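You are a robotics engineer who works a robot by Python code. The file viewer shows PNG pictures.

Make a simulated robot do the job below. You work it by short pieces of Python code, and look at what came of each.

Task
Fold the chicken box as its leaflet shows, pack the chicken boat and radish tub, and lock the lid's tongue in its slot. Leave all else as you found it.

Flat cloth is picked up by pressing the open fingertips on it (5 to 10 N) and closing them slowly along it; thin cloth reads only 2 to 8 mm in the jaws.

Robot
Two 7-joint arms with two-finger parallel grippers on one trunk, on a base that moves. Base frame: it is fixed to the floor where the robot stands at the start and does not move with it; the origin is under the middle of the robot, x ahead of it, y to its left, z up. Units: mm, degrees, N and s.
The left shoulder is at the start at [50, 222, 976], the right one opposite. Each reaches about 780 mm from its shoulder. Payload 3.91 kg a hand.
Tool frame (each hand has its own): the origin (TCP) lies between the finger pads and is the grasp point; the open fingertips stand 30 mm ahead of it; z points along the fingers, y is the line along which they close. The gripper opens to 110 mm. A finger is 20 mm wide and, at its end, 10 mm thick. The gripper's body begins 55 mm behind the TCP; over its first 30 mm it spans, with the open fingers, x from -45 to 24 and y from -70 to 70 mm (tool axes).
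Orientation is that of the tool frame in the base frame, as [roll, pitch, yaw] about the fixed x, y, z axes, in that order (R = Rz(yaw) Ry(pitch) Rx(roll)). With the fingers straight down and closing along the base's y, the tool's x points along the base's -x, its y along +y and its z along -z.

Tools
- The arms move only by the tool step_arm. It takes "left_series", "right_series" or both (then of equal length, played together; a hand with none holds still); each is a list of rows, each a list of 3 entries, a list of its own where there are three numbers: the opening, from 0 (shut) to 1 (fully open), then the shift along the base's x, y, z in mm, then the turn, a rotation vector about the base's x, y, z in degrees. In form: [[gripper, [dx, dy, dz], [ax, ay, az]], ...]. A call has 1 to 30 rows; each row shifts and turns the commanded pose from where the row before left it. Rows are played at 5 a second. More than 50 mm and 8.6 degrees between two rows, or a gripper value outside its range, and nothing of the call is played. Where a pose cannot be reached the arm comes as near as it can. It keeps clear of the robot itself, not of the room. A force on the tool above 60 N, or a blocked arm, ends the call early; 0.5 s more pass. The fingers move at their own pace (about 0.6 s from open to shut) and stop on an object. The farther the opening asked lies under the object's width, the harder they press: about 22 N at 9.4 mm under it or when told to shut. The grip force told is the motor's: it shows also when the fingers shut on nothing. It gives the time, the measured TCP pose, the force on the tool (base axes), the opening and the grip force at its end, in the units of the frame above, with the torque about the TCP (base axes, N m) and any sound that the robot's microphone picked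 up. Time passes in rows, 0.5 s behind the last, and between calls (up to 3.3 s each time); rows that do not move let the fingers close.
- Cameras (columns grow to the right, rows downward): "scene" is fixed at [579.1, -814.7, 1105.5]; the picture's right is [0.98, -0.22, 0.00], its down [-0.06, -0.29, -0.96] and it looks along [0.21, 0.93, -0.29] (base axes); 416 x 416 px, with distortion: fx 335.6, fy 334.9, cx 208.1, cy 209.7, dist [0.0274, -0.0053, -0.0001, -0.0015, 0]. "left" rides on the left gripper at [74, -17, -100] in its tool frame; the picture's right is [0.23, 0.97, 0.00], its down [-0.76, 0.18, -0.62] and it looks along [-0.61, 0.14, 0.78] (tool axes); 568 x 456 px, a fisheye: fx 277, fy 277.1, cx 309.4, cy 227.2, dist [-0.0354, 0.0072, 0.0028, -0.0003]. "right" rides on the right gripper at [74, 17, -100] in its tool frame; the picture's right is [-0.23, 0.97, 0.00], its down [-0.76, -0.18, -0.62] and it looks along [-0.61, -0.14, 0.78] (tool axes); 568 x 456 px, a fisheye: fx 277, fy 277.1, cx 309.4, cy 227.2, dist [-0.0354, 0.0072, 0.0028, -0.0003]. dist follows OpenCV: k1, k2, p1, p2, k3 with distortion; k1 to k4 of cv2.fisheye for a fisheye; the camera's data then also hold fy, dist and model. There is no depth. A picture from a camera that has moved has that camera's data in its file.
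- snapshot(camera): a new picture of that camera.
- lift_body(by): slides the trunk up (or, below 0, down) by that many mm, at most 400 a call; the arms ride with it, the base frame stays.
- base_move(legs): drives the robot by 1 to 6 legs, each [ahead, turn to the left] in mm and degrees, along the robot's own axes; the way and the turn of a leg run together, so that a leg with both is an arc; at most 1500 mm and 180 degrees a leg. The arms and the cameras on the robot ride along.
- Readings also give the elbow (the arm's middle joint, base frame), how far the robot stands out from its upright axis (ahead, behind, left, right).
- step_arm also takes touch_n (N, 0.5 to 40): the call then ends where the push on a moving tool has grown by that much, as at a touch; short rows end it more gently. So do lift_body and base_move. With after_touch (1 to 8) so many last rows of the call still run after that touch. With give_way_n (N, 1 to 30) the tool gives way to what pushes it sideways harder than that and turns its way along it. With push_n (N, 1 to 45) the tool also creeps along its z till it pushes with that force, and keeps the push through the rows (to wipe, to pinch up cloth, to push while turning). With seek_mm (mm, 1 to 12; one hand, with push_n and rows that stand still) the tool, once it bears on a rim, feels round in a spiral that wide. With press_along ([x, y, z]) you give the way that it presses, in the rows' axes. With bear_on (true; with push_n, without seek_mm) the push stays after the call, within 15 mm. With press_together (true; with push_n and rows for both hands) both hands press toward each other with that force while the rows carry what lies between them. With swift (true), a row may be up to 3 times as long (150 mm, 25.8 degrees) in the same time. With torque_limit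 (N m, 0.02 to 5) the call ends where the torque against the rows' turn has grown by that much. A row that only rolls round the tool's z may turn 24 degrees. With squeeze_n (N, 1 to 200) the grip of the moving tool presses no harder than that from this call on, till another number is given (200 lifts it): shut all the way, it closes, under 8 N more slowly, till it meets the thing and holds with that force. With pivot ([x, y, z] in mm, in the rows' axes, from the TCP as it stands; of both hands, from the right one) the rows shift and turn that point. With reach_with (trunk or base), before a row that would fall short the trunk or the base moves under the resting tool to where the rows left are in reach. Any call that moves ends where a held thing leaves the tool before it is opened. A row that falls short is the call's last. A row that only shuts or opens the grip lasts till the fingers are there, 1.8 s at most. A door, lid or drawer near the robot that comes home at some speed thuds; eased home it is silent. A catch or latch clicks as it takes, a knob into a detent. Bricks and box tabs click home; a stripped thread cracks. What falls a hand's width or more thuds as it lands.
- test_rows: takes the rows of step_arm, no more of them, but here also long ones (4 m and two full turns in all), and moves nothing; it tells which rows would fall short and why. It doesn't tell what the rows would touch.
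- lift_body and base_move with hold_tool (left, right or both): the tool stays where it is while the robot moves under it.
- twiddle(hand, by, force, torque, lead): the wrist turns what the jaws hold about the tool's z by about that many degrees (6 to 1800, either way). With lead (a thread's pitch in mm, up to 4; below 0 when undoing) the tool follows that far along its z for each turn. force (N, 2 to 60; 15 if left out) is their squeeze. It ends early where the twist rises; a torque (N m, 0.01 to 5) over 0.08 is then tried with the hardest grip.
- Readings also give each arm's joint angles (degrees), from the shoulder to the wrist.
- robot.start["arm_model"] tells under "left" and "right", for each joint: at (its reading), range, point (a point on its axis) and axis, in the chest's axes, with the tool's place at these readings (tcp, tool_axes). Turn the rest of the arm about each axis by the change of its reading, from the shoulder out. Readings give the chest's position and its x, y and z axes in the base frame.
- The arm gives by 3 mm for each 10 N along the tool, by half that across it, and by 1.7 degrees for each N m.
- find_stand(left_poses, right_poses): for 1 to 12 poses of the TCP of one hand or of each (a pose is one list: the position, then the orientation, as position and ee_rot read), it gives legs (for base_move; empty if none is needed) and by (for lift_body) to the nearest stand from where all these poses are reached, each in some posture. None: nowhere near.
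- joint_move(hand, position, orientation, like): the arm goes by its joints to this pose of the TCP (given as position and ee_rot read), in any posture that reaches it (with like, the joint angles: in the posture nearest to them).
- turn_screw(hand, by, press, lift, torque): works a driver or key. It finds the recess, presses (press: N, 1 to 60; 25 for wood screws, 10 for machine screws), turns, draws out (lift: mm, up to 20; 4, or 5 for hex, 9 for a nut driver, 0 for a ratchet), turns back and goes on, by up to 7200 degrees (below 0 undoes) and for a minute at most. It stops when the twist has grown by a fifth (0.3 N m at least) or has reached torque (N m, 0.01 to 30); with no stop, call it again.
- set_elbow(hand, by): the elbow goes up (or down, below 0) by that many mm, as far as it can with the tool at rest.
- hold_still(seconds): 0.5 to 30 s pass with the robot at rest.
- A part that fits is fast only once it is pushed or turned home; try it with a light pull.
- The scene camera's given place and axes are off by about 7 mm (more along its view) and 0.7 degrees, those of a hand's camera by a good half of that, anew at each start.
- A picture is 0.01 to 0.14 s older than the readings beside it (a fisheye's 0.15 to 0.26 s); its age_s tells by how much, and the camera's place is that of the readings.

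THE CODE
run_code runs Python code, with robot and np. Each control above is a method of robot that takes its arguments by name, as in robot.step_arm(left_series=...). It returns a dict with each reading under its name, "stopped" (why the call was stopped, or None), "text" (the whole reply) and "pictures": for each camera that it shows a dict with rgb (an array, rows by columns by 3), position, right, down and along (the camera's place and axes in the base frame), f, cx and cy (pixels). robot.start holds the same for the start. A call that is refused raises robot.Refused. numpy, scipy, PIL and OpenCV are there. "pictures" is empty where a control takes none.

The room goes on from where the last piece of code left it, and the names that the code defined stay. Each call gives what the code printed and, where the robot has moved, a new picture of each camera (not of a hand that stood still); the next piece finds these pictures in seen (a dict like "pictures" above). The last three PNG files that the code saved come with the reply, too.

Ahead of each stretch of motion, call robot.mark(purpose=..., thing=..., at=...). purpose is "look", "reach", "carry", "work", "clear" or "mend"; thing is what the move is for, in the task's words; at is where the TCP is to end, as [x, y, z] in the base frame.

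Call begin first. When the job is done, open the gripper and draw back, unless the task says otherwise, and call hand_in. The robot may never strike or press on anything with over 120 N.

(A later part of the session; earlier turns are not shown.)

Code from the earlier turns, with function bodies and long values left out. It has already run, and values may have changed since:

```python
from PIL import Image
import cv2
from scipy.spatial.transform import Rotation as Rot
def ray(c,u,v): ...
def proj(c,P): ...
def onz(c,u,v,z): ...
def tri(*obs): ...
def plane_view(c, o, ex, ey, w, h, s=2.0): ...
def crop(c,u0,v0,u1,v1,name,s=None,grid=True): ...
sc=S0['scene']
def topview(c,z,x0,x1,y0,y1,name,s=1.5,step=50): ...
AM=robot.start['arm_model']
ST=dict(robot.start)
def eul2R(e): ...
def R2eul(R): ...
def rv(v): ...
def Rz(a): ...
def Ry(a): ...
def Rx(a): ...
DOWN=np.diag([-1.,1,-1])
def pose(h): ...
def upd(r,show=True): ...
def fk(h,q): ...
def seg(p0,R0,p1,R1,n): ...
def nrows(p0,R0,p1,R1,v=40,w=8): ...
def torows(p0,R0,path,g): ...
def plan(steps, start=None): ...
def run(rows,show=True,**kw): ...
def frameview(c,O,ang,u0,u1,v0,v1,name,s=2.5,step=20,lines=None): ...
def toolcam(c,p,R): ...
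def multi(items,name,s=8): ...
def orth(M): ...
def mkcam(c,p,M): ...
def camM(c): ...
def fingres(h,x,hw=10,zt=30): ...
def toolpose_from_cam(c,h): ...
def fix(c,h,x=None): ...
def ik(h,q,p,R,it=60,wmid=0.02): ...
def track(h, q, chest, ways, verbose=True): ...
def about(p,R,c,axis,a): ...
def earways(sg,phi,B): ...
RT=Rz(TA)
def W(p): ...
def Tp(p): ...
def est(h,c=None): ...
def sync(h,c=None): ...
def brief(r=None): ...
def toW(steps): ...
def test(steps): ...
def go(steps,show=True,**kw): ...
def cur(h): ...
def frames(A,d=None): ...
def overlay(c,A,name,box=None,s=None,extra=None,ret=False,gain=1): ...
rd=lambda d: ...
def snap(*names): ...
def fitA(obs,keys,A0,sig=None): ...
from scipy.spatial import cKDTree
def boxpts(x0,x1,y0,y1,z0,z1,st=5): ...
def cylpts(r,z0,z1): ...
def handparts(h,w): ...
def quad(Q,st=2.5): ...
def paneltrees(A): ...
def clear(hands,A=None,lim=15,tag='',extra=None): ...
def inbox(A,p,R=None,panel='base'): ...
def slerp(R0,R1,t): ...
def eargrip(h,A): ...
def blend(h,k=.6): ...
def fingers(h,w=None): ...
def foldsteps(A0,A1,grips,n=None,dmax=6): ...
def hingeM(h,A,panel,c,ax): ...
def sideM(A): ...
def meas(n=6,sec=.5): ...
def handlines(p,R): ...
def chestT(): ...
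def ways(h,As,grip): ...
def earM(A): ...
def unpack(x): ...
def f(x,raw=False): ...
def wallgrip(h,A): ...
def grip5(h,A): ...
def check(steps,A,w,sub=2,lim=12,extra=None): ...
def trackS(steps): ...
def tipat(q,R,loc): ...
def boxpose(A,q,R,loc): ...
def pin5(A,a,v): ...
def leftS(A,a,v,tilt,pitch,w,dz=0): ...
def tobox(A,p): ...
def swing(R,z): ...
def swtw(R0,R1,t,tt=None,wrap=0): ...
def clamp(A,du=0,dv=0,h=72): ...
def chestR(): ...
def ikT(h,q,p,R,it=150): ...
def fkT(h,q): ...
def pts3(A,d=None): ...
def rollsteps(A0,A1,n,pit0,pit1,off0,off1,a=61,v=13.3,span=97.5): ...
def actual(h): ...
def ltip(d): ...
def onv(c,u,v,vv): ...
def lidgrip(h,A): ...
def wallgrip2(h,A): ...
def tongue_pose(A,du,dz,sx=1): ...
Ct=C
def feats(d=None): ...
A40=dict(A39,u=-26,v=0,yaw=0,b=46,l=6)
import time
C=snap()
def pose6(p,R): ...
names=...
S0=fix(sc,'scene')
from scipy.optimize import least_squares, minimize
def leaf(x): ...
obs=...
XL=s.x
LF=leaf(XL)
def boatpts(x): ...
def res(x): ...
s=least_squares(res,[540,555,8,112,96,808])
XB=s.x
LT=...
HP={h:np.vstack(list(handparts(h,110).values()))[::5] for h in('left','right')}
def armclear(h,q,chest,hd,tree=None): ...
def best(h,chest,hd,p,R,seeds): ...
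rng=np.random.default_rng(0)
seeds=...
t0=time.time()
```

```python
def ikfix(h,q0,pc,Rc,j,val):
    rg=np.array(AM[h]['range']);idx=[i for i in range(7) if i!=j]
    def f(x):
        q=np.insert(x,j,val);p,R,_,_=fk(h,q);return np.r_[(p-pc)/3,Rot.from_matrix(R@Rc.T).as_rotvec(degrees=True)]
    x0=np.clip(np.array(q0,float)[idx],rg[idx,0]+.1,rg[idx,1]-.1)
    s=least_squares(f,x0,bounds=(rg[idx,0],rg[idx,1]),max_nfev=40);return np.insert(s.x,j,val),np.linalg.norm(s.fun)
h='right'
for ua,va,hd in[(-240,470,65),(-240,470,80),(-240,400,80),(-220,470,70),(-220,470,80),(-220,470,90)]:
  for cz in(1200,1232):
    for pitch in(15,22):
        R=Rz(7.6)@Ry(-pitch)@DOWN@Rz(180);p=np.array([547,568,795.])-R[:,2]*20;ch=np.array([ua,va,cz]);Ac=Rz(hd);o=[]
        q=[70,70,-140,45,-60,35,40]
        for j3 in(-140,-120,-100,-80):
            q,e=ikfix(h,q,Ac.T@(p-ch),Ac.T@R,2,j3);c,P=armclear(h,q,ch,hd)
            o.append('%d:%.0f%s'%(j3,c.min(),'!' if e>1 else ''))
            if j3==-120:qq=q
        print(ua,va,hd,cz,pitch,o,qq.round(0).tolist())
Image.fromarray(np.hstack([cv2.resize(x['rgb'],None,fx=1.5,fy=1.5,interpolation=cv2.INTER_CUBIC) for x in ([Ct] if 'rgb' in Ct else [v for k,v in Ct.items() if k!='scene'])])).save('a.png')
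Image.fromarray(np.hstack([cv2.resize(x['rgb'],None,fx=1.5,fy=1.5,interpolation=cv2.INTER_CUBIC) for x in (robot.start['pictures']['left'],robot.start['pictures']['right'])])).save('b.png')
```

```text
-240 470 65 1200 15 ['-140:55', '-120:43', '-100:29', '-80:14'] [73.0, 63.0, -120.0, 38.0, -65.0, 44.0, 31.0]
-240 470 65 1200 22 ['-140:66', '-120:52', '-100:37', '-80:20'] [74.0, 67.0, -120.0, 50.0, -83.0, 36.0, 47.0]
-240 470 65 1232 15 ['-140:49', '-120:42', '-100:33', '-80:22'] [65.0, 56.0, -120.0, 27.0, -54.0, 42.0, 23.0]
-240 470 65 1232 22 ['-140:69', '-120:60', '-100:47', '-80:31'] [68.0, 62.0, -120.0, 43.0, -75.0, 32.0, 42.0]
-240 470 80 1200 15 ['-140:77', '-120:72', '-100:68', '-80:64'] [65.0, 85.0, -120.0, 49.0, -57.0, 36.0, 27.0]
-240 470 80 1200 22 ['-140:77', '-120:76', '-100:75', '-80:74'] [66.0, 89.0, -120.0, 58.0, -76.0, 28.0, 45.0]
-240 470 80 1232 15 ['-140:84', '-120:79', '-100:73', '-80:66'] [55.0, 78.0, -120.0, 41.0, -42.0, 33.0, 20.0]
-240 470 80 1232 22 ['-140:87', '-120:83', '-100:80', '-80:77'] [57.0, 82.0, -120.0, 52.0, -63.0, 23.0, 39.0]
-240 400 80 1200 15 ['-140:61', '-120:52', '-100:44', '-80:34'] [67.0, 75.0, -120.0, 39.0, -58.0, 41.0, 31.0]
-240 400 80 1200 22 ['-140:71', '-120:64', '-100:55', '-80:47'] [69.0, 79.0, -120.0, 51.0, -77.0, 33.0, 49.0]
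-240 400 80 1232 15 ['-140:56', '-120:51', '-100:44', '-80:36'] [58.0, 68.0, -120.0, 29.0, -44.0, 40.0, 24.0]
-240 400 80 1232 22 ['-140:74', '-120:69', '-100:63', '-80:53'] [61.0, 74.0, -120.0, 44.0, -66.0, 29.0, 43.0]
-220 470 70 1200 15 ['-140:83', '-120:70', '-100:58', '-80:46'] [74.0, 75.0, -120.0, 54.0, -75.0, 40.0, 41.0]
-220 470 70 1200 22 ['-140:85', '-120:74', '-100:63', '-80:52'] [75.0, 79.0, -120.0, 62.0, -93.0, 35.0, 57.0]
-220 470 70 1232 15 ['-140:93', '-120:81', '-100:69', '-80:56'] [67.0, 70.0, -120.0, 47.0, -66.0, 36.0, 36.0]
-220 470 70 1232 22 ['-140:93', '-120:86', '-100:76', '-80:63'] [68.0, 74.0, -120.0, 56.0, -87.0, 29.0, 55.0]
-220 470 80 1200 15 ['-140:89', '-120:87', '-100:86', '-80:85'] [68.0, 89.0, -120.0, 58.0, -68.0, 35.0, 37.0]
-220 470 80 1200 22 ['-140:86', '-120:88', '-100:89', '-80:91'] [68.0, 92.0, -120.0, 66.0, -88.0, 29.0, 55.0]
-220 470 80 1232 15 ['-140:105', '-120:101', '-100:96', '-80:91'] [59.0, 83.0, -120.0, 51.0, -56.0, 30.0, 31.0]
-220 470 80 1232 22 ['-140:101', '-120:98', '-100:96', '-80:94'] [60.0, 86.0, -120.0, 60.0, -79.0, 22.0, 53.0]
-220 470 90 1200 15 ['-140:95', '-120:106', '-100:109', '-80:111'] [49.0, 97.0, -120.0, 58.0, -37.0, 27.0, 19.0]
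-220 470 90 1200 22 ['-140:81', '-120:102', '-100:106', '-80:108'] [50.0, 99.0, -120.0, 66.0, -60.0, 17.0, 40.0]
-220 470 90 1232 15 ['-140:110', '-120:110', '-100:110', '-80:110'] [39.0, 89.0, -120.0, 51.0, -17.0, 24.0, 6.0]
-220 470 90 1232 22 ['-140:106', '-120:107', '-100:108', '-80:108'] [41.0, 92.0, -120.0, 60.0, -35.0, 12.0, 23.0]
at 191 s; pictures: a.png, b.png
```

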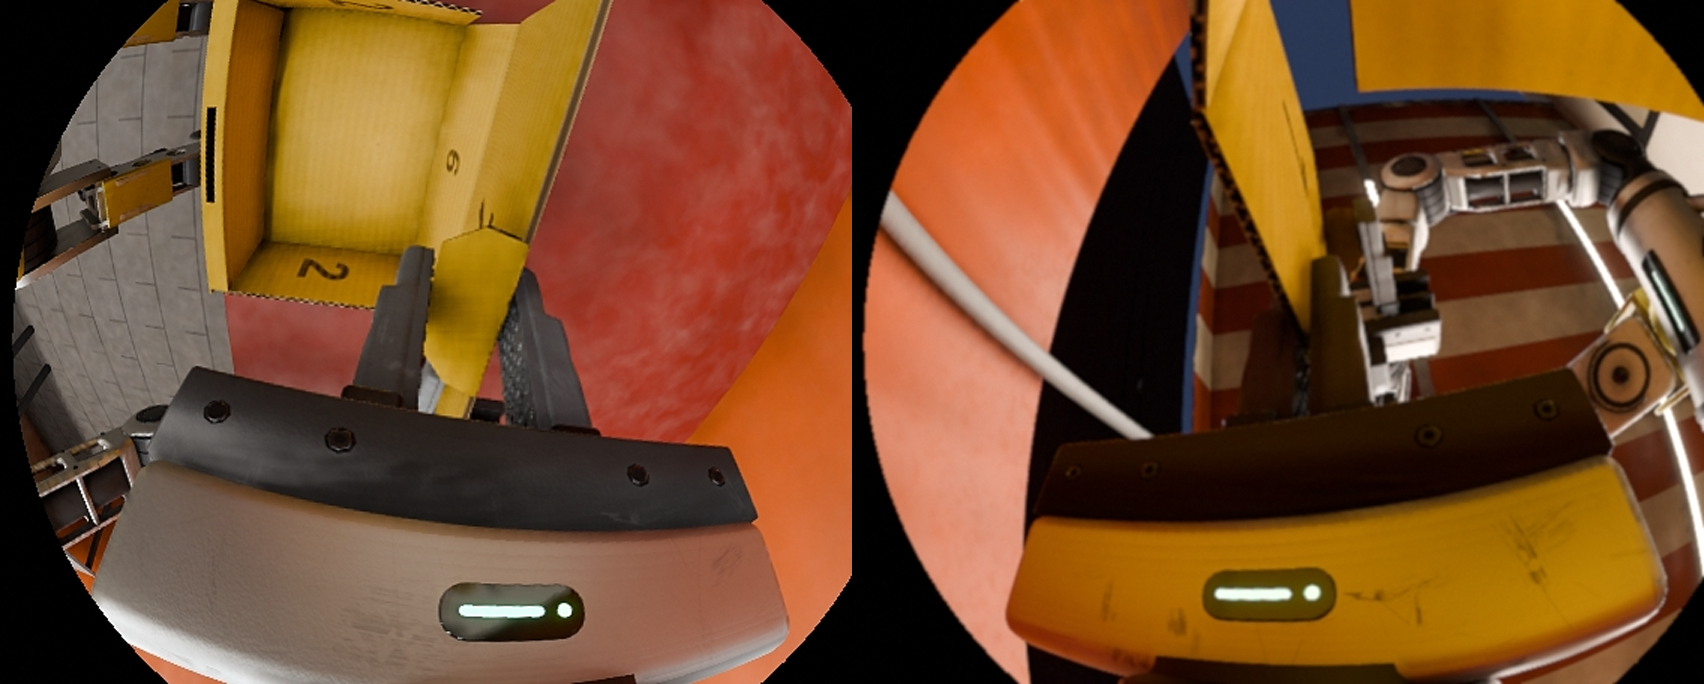

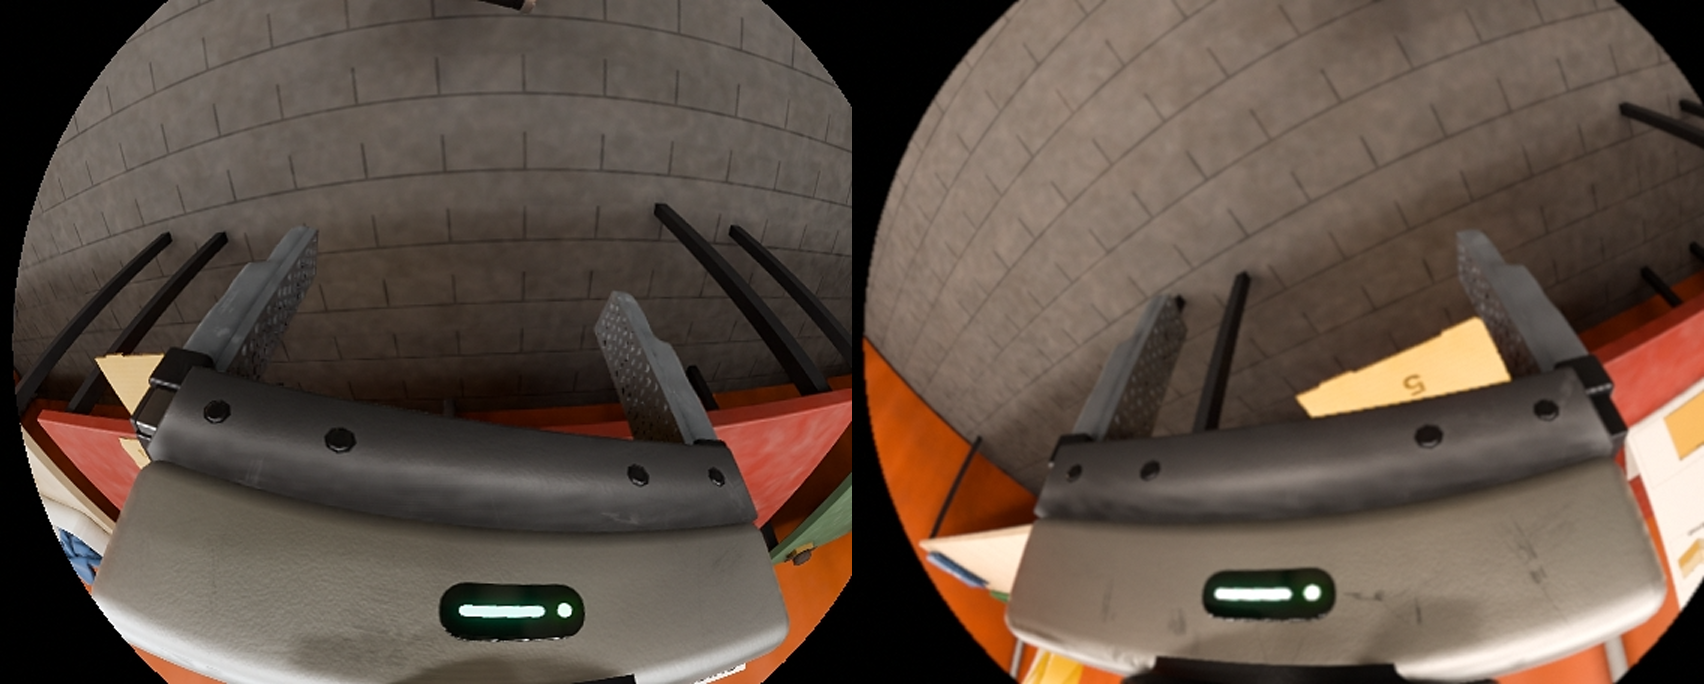

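```python
def sim(h,q,ch,hd,ways,wm=0.02,tree=None):
    Ac=Rz(hd);ch=np.array(ch,float);p0,R0,_,_=fk(h,q);p0=Ac@p0+ch;R0=Ac@R0;rg=np.array(AM[h]['range'])
    for p,R in ways:
        p=np.array(p,float);worst=0;cm=1e9;dq=0
        for pp,RR in seg(p0,R0,p,R,nrows(p0,R0,p,R)):
            q1,ep,er,pts=ik(h,q,Ac.T@(pp-ch),Ac.T@RR,wmid=wm);worst=max(worst,ep,er);dq=max(dq,np.abs(q1-q).max());q=q1
            c,P=armclear(h,q,ch,hd,tree);cm=min(cm,c.min())
        p0,R0=p,R
        print(h[0],p.round(0).tolist(),np.round(q).astype(int).tolist(),'err %.1f dq %.0f'%(worst,dq),'margin %.0f'%np.minimum(q-rg[:,0],rg[:,1]-q).min(),'elbow',P[3].round(0).tolist(),'clr %.0f'%cm)
    return q
ch0=chestT()+[0,0,90]
RP=Rz(7.6)@Ry(-16)@DOWN
Rtr=Rz(-60)@Ry(-16)@DOWN
q=sim('right',np.array(ST['right_joint angles']),ch0,0,[((70,-420,1160),Rtr)])
ways=[((400,610,1080),RP),((500,562,930),RP),((541,567,812),RP),((500,562,930),RP),((420,590,1100),RP),((250,700,1170),RP)]
sim('right',q,(-240,470,ch0[2]),80,ways)
print('left')
Rtl=Rz(-20)@Ry(-10)@DOWN@Rz(180)
sim('left',np.array(ST['left_joint angles']),ch0,0,[((90,170,1150),Rtl)])
Rtl=Rz(60)@Ry(-10)@DOWN@Rz(180)
sim('left',np.array(ST['left_joint angles']),ch0,0,[((90,170,1150),Rtl)])
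print(cur('right')[1].round(2))
```

```text
r [70.0, -420.0, 1160.0] [84, 76, -59, 109, 80, -115, 87] err 0.0 dq 20 margin 0 elbow [-183.0, -504.0, 1219.0] clr 398
r [400.0, 610.0, 1080.0] [74, 114, -72, 106, 83, -85, 66] err 0.0 dq 7 margin 30 elbow [245.0, 334.0, 1254.0] clr 109
r [500.0, 562.0, 930.0] [70, 106, -99, 79, 89, -52, 49] err 0.0 dq 8 margin 41 elbow [264.0, 370.0, 1237.0] clr 98
r [541.0, 567.0, 812.0] [57, 82, -117, 46, 128, -33, 26] err 0.0 dq 17 margin 30 elbow [283.0, 474.0, 1178.0] clr 77
r [500.0, 562.0, 930.0] [71, 106, -100, 79, 88, -53, 49] err 0.0 dq 17 margin 41 elbow [264.0, 370.0, 1235.0] clr 95
r [420.0, 590.0, 1100.0] [72, 117, -68, 102, 85, -86, 60] err 0.0 dq 7 margin 29 elbow [239.0, 326.0, 1261.0] clr 112
r [250.0, 700.0, 1170.0] [25, 94, 2, 120, 90, -114, 98] err 0.0 dq 48 margin 1 elbow [282.0, 439.0, 1244.0] clr 105
left
l [90.0, 170.0, 1150.0] [115, 48, -97, 113, 103, -87, -135] err 0.0 dq 9 margin 28 elbow [-80.0, 433.0, 1307.0] clr 166
l [90.0, 170.0, 1150.0] [115, 40, -97, 108, 103, -99, -53] err 0.0 dq 7 margin 16 elbow [-54.0, 400.0, 1317.0] clr 173
[[-0.6 -0.8  0.2]
 [ 0.3  0.   0.9]
 [-0.7  0.6  0.3]]
at 191 s; pictures: none, as the robot has not moved
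```

```python
Rtr=Rz(-50)@Ry(-28)@DOWN;Rtl=Rz(-90)@DOWN
q=sim('right',np.array(ST['right_joint angles']),ch0,0,[((110,-450,1140),Rtr)])
sim('right',q,(-240,470,ch0[2]),80,ways[:3])
sim('left',np.array(ST['left_joint angles']),ch0,0,[((80,190,1110),Rtl)])
robot.mark(purpose='reach',thing='chicken boat',at=list(W(np.array([541,567,812.]))))
r=upd(robot.lift_body(by=90),False);sync('left');sync('right');brief(r);print(chestT())
steps=[dict(right=((110,-450,1140),Rtr,1.0),left=((80,190,1110),Rtl,None))]
test(steps);check(steps,A40,dict(left=60,right=56),sub=6,lim=40,extra={'leaf':LT})
```

```text
r [110.0, -450.0, 1140.0] [63, 74, -40, 109, 61, -108, 71] err 0.0 dq 18 margin 7 elbow [-181.0, -502.0, 1188.0] clr 399
r [400.0, 610.0, 1080.0] [52, 119, -61, 106, 90, -74, 67] err 0.0 dq 8 margin 28 elbow [236.0, 340.0, 1304.0] clr 101
r [500.0, 562.0, 930.0] [51, 106, -87, 79, 95, -47, 49] err 0.0 dq 8 margin 41 elbow [267.0, 383.0, 1257.0] clr 98
r [541.0, 567.0, 812.0] [44, 82, -100, 46, 122, -34, 28] err 0.0 dq 11 margin 42 elbow [282.0, 467.0, 1173.0] clr 73
l [80.0, 190.0, 1110.0] [108, 49, -96, 111, 104, -93, -28] err 0.0 dq 6 margin 22 elbow [-72.0, 435.0, 1282.0] clr 134
l T [ 269.3  150.5 1259.3] fk [ 270.8  150.4 1260.1] cmd [ 270.1  150.4 1259.7] dR [0. 0. 0.] F [0.5 0.  0.4] M [-0.01, -0.01, -0.02] w 60.4 0.0 q [122, 4, -118, 66, 70, -101, -76]
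r T [ 249.8 -153.4 1014.8] fk [ 251.7 -154.3 1017. ] cmd [ 250.8 -153.8 1015.9] dR [0. 0. 0.] F [ 0.  -0.3  0.4] M [0.02, 0.04, -0.04] w 55.6 0.0 q [42, 22, -24, 45, 140, -80, -62]
 t 193.1 stopped: None []
[-322.     1.4 1218.8]
16 every row is in reach
0.0 hands 270
0.1 hands 300
0.2 hands 345
0.3 hands 393
0.4 hands 419
0.5 hands 454
at 193 s; pictures: scene, right, left
```

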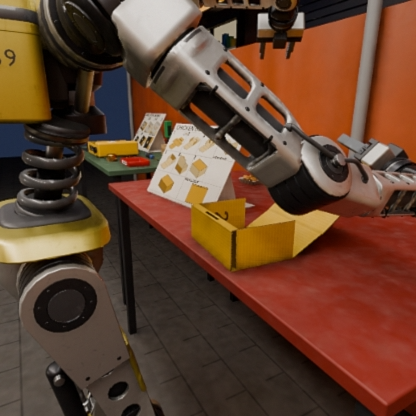

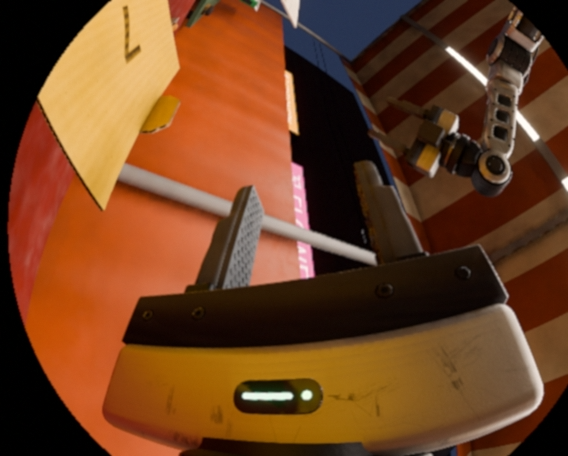

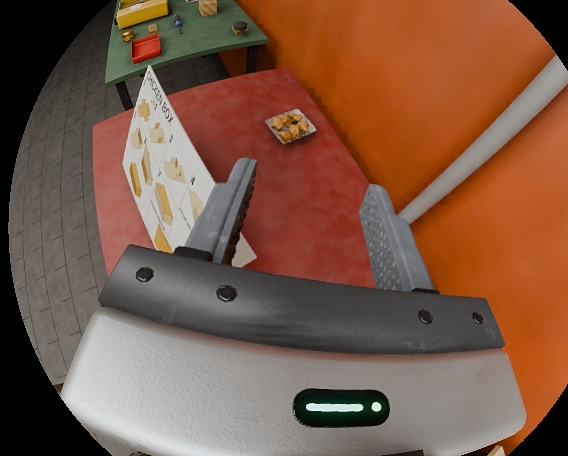

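```python
Cl2=snap()
r=go(steps)
print(Tp(ST['right_elbow']),Tp(ST['left_elbow']),chestT(),ST['stands out'])
Ctr=snap()
for n,f in(('right','a.png'),('left','b.png')): Image.fromarray(cv2.resize(Ctr[n]['rgb'],None,fx=2,fy=2,interpolation=cv2.INTER_CUBIC)).save(f)
```

```text
l T [  77.9  189.2 1110.1] fk [  79.5  189.8 1110.2] cmd [  80.  190. 1110.] dR [ 0.2 -0.4 -0. ] F [-0.6 -0.5  0.4] M [0.04, -0.01, 0.04] w 60.4 0.1 q [114, 48, -103, 112, 106, -89, -29]
r T [ 109.8 -450.7 1143.6] fk [ 110.4 -450.5 1142.8] cmd [ 110. -450. 1140.] dR [ 0.1 -0.1 -0.1] F [ 0.4  0.6 -1.1] M [-0.02, 0.01, 0.0] w 110.2 0.0 q [64, 75, -41, 109, 62, -108, 71]
 t 196.7 stopped: None []
[-181.  -504.2 1190.6] [ -79.2  433.4 1300.4] [-322.     1.4 1218.7] [495.0, 293.0, 495.0, 573.0]
at 197 s; pictures: scene, right, left, a.png, b.png
```

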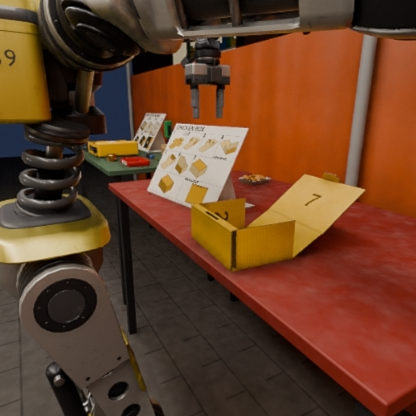

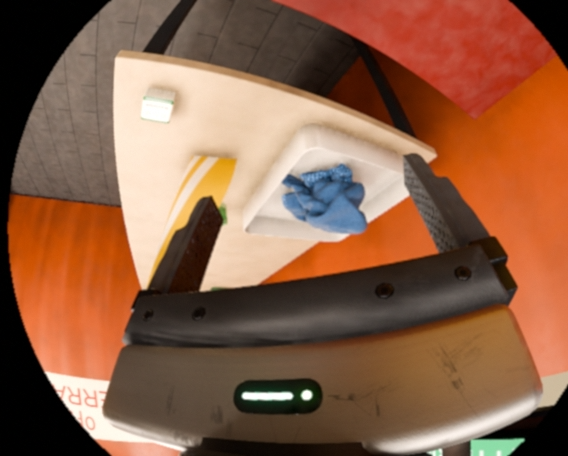

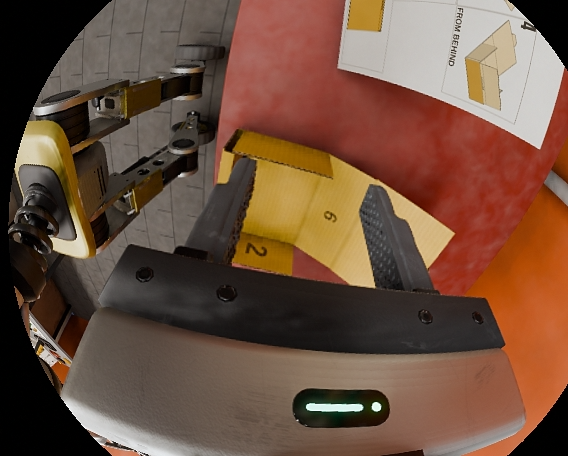

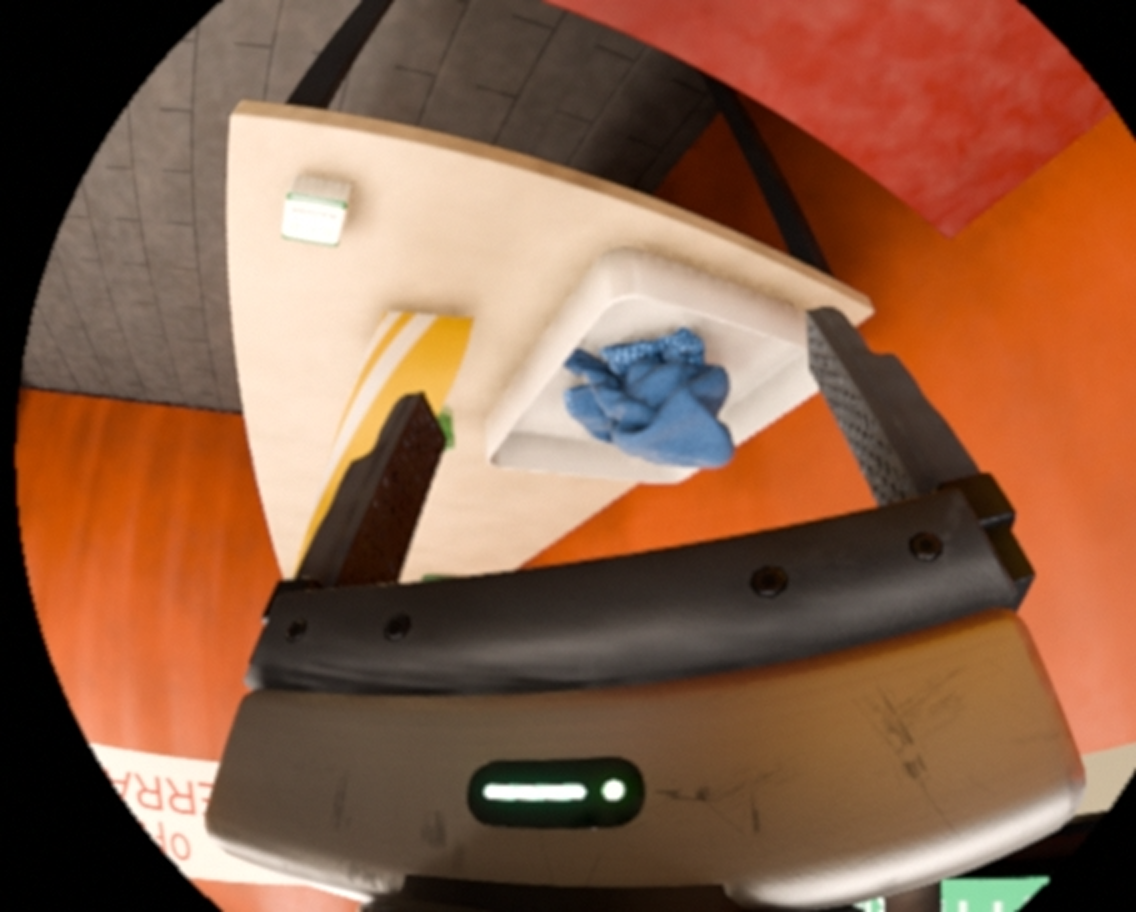

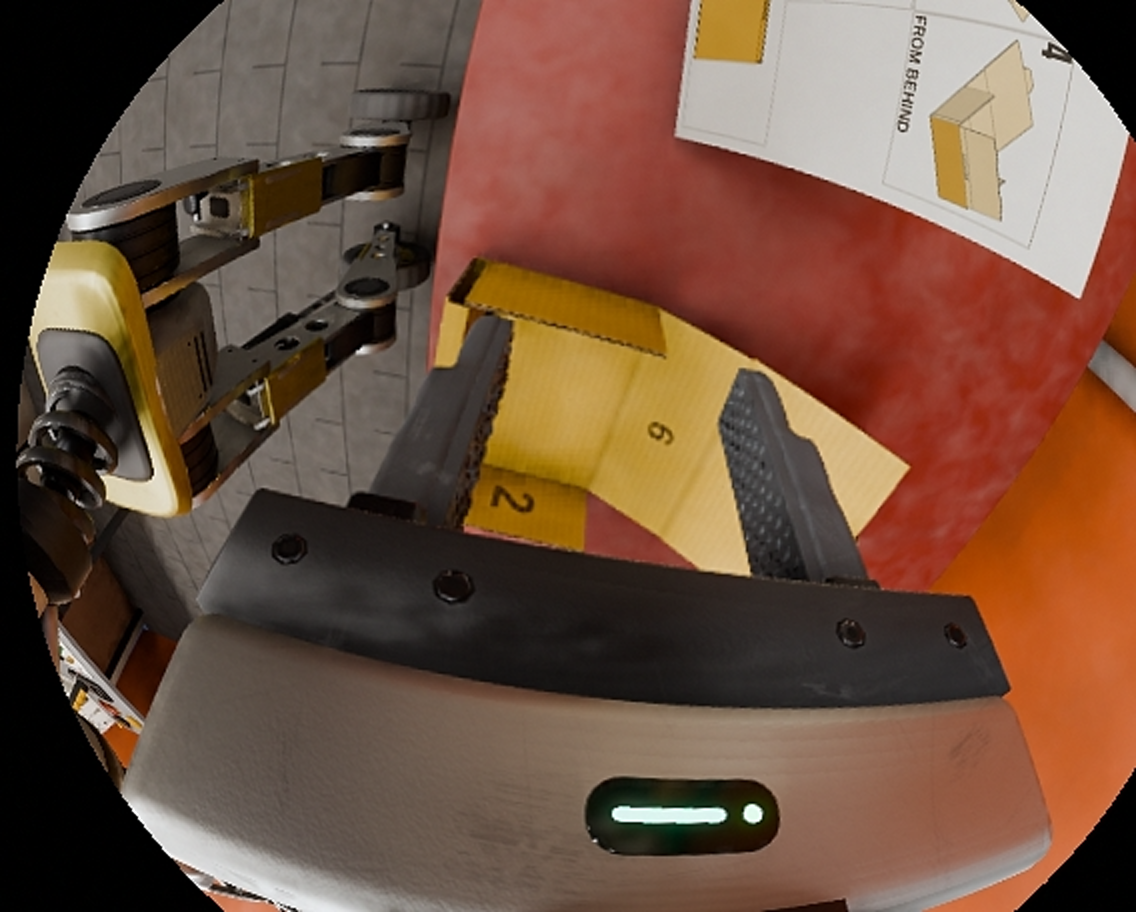

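```python
def avgsnap(n,k=5):
    cs=[snap(n)[n] for _ in range(k)];c=dict(cs[-1]);c['rgb']=np.mean([x['rgb'] for x in cs],0).round().astype(np.uint8);return c
ct=avgsnap('right',4)
crop(ct,125,75,195,135,'a.png')
def wire(c,segs,name,box=None,s=2,col=(0,255,0)):
    u0,v0,u1,v1=box or (0,0,c['rgb'].shape[1],c['rgb'].shape[0])
    im=cv2.resize(c['rgb'][v0:v1,u0:u1],None,fx=s,fy=s,interpolation=cv2.INTER_CUBIC).copy()
    cols=[(0,255,0),(0,255,255),(255,0,255),(80,160,255),(255,255,255)]
    for i,P in enumerate(segs):
        P=np.array(P,float);Q=np.vstack([P[j]+(P[j+1]-P[j])*np.linspace(0,1,12)[:,None] for j in range(len(P)-1)])
        px=(proj(c,[W(x) for x in Q])-[u0,v0]+.5)*s-.5
        cv2.polylines(im,[np.round(px*16).astype(np.int32)],False,cols[i%5],1,cv2.LINE_AA,4)
    if name: Image.fromarray(im).save(name)
    return im
def rect(u0,u1,v0,v1,z): return [(u0,v0,z),(u1,v0,z),(u1,v1,z),(u0,v1,z),(u0,v0,z)]
# hip plate front corners: symmetrical about the axis
def res(x):
    a,b,z=x;pr=W(np.array([-322+a,1.4-b,z]));pl=W(np.array([-322+a,1.4+b,z]))
    return np.r_[proj(Ctr['left'],pr)[0]-[97,257],proj(Ctr['left'],pl)[0]-[60,122],proj(Ctr['scene'],pr)[0]-[112,243]]
s=least_squares(res,[25,130,900]);print(s.x.round(),s.fun.round(1))
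def res2(x):
    a,b,z=x;pr=W(np.array([-322+a,1.4-b,z]));pl=W(np.array([-322+a,1.4+b,z]))
    return np.r_[proj(Ctr['left'],pl)[0]-[61,97],proj(Ctr['scene'],pr)[0]-[65,305]]
s2=least_squares(res2,[0,130,800]);print('hip joint outer',s2.x.round(),s2.fun.round(1))
a,b,z=s.x
sg=[rect(-322-150,-322+a,1-b,1+b,z),rect(-322-150,-322+50,1-s2.x[1],1+s2.x[1],780)]
wire(Ctr['scene'],sg,'b.png');wire(Ctr['left'],sg,'c.png',(0,0,284,300),4)
```

```text
[ 42. 141. 909.] [-0.6  0.6  2.  -0.7 -1.2 -1. ]
hip joint outer [-33. 161. 837.] [ 0.7 -0.5 -0.5 -0.5]
at 197 s; pictures: a.png, b.png, c.png
```

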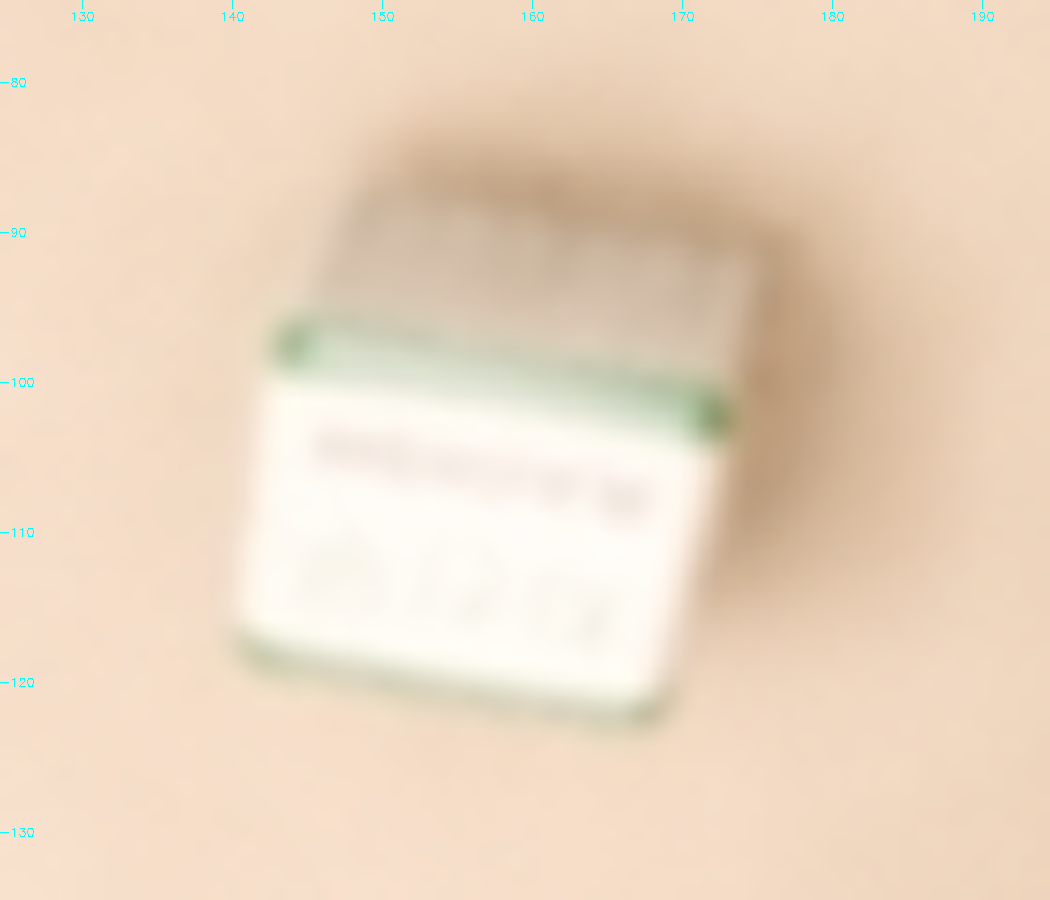

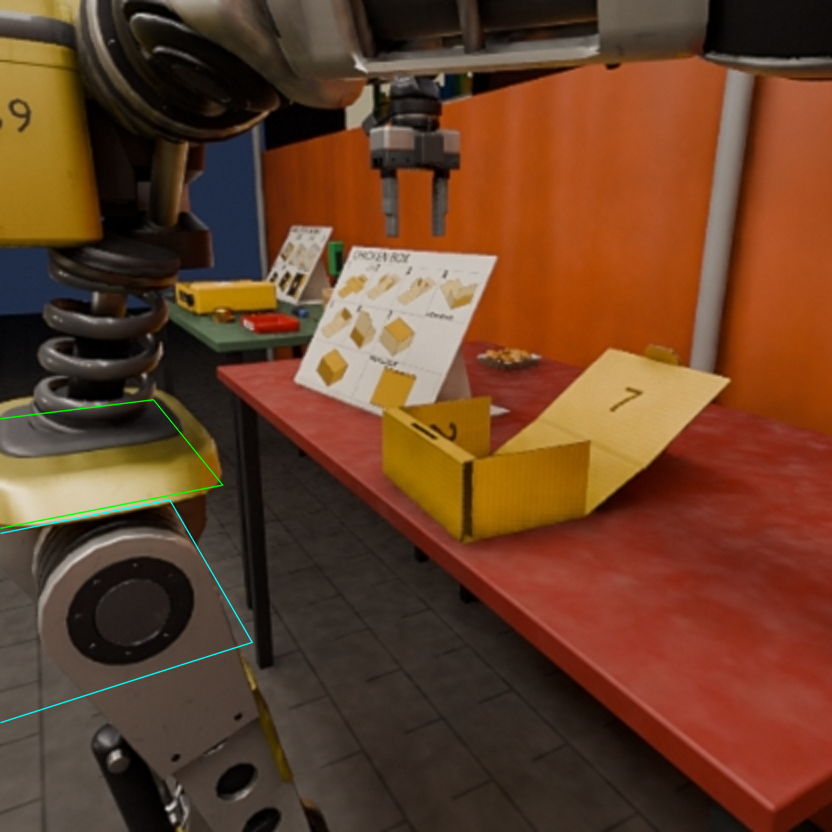

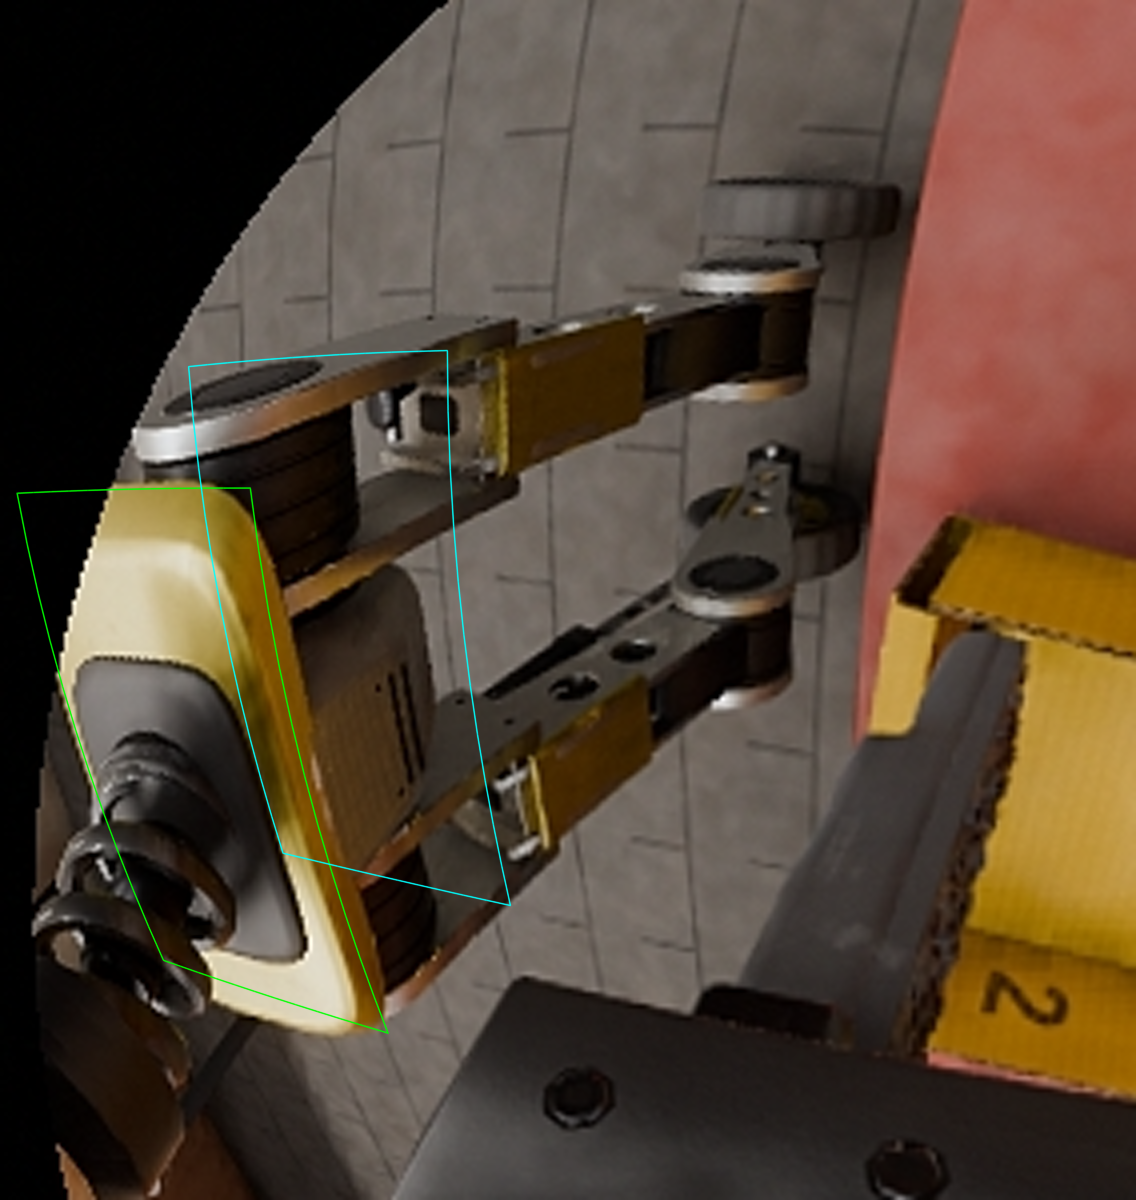

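```python
def baseT():
    Ac=RT.T@np.array(ST['chest axes']).T;c=chestT();x=ST['robot x, y, heading']
    return c,np.degrees(np.arctan2(Ac[1,0],Ac[0,0])),Tp([x[0],x[1],0])[:2],x[2]-17.5
print(baseT())
hd=baseT()[1]
r=upd(robot.base_move(legs=[[0,81.7-hd]]),False);sync('left');sync('right');brief(r)
c,hd,_,_=baseT();print(baseT())
d=np.array([-251,486])-c[:2];az=np.degrees(np.arctan2(d[1],d[0]));leg=[float(np.linalg.norm(d)),float(2*(az-hd))];print(leg)
if not r['stopped'] and abs(leg[1])<7:
    r=upd(robot.base_move(legs=[leg]),False);sync('left');sync('right');brief(r);print(baseT(),Tp(ST['right_elbow']))
```

```text
(array([-322. ,    1.4, 1218.7]), np.float64(0.32434363308467445), array([-325.3,    3.9]), 0.5)
l T [-453.   424.6 1109.5] fk [-452.   425.3 1111. ] cmd [-452.5  424.9 1110.2] dR [0. 0. 0.] F [0.8 0.4 0. ] M [-0.01, 0.0, 0.01] w 60.4 0.0 q [114, 48, -103, 112, 106, -89, -28]
r T [ 184.5  366.4 1141.2] fk [ 185.6  366.8 1142.4] cmd [ 185.1  366.6 1141.8] dR [0. 0. 0.] F [0.5 0.2 0.1] M [0.02, 0.02, 0.0] w 110.2 0.0 q [64, 75, -41, 109, 62, -107, 71]
 t 200.6 stopped: None []
(array([-321.9,    1.3, 1218.7]), np.float64(82.34568240846859), array([-322.4,    2.1]), 82.4)
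[489.8989186262359, -1.338671116741807]
l T [-372.2  920.1 1109.6] fk [-371.   920.1 1110. ] cmd [-371.6  920.1 1109.8] dR [0. 0. 0.] F [0.1 2.  0.3] M [-0.02, -0.0, 0.02] w 60.4 0.0 q [114, 48, -103, 111, 106, -89, -29]
r T [ 264.1  849.2 1140.8] fk [ 265.1  847.2 1141.1] cmd [ 264.6  848.2 1140.9] dR [0. 0. 0.] F [ 0.3  0.2 -0.3] M [-0.02, 0.02, 0.01] w 110.2 0.1 q [64, 75, -41, 109, 62, -107, 71]
 t 203.4 stopped: None []
(array([-250.3,  493. , 1218.1]), np.float64(81.06929710794091), array([-252.7,  493.8]), 81.1) [ 267.2  551.5 1190.8]
at 203 s; pictures: scene, right, left
```

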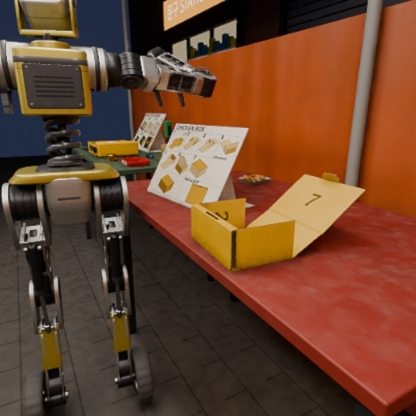

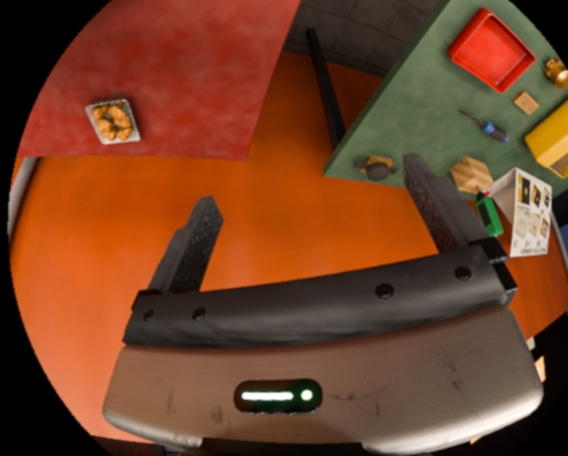

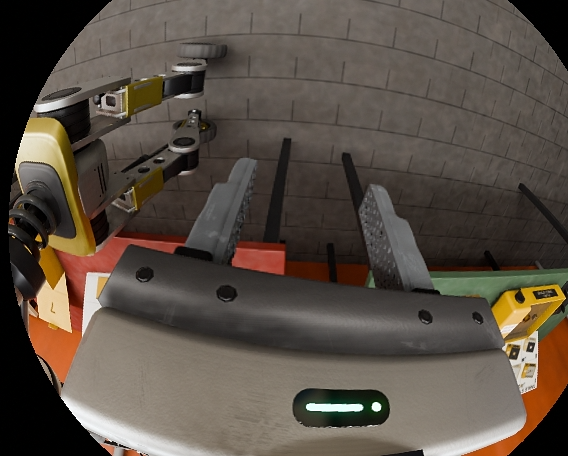

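```python
Cr1=snap()
crop(Cr1['right'],75,85,155,155,'a.png');crop(Cl2['left'],255,95,330,155,'b.png')
for c in (Cr1['right'],Cl2['left']): print(proj(c,[W(p) for p in boatpts(XB)]).round(1).tolist())
c,hd,_,_=baseT()
ways=[((430,660,1070),slerp(cur('right')[1],RP,.7)),((515,565,920),RP),((542,568,812),RP)]
sim('right',np.array(ST['right_joint angles']),c,hd,ways)
test([dict(right=(p,R,1.0)) for p,R in ways])
```

```text
[[125.2, 99.9], [139.7, 140.1], [103.1, 144.3], [84.8, 107.2]]
[[264.3, 121.1], [296.8, 109.0], [316.1, 129.9], [283.0, 143.8]]
r [430.0, 660.0, 1070.0] [52, 114, -62, 98, 88, -69, 57] err 0.0 dq 8 margin 33 elbow [240.0, 388.0, 1292.0] clr 103
r [515.0, 565.0, 920.0] [52, 105, -93, 70, 104, -44, 39] err 0.0 dq 8 margin 42 elbow [259.0, 418.0, 1252.0] clr 112
r [542.0, 568.0, 812.0] [44, 82, -109, 41, 139, -33, 16] err 0.0 dq 18 margin 25 elbow [272.0, 498.0, 1172.0] clr 70
15 every row is in reach
at 203 s; pictures: scene, a.png, b.png
```

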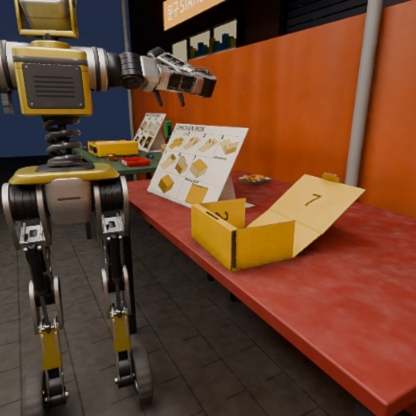

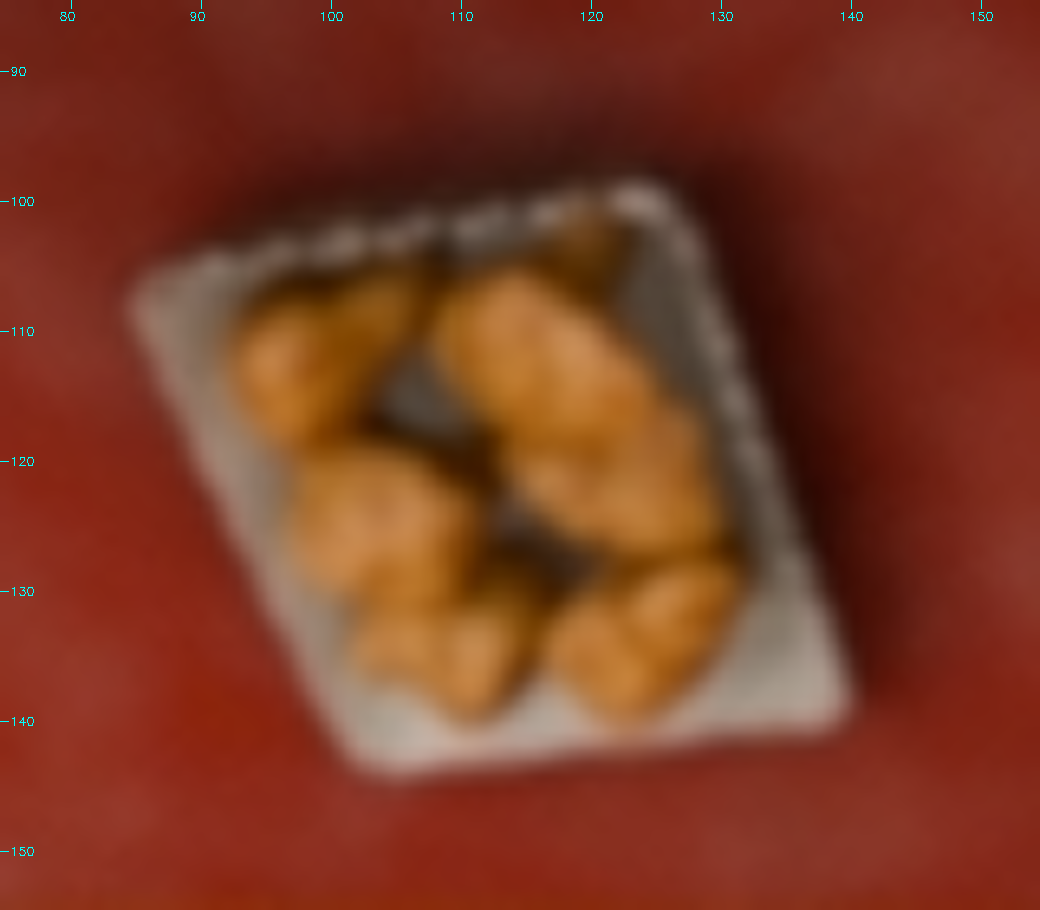

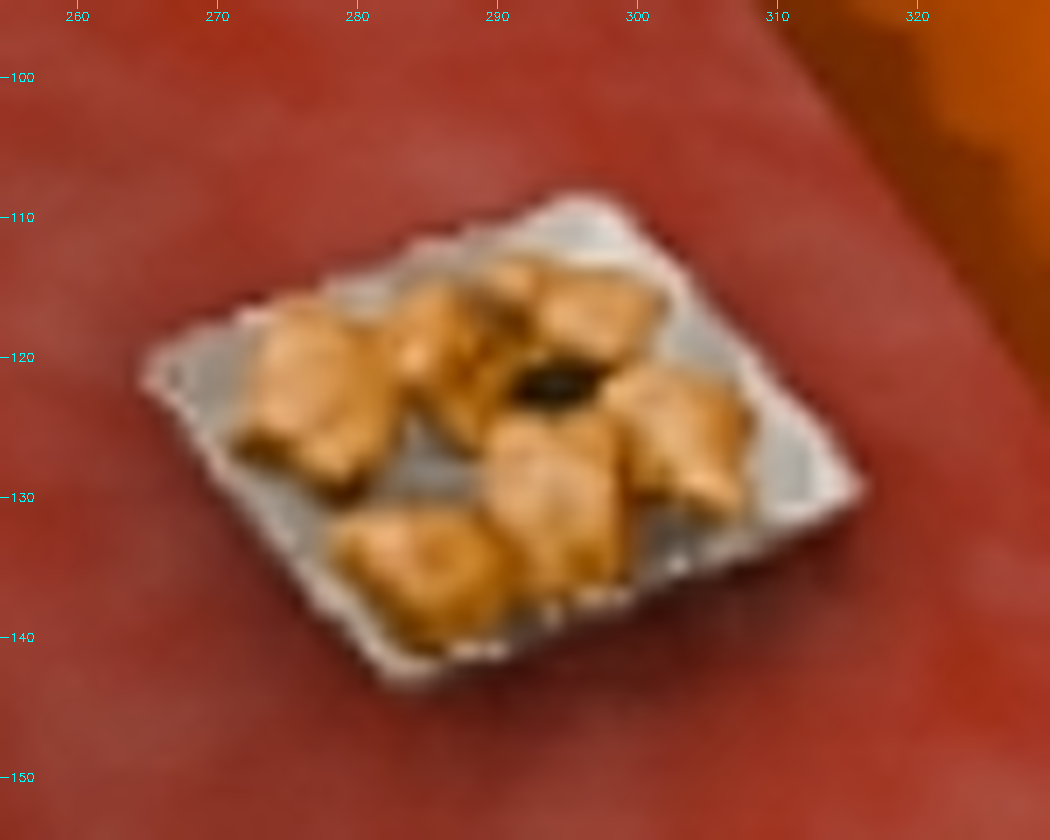

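```python
robot.mark(purpose='reach',thing='chicken boat',at=list(W(np.array([544,568,815.]))))
r=go([dict(right=(ways[0][0],ways[0][1],1.0)),dict(right=((515,575,930),RP)),dict(right=((535,567,875),RP),v=30),dict(right=())])
c,hd,_,_=baseT();print(c,Tp(ST['right_elbow']),armclear('right',np.array(ST['right_joint angles']),c,hd)[0])
Cr2=snap()
def loop(P): return list(P)+[P[0]]
wire(Cr2['right'],[loop(boatpts(XB))],'a.png',(140,0,480,300),3)
crop(Cr2['scene'],100,40,300,210,'b.png')
print(proj(Cr2['right'],[W(p) for p in boatpts(XB)]).round(1).tolist())
```

```text
l T [-371.9  920.5 1109.9] fk [-373.2  919.2 1110.3] cmd [-371.6  920.1 1109.8] dR [ 0.2  0.1 -0.1] F [-0.3 -0.1  0.9] M [-0.04, 0.02, -0.03] w 60.4 0.3 q [114, 48, -103, 112, 106, -89, -28]
r T [534.2 567.5 875.1] fk [533.3 566.6 875.5] cmd [535. 567. 875.] dR [ 0.  -0.1  0.2] F [-0.3  0.4 -0.6] M [0.0, -0.02, 0.01] w 110.2 0.0 q [52, 96, -101, 57, 114, -39, 30]
 t 206.8 stopped: None []
[-252.1  492.3 1218.1] [ 268.5  449.7 1221.9] [126.5 115.3 107.5 184.1]
[[364.5, 55.5], [377.0, 185.1], [265.7, 206.6], [207.3, 95.2]]
at 207 s; pictures: scene, right, a.png, b.png
```

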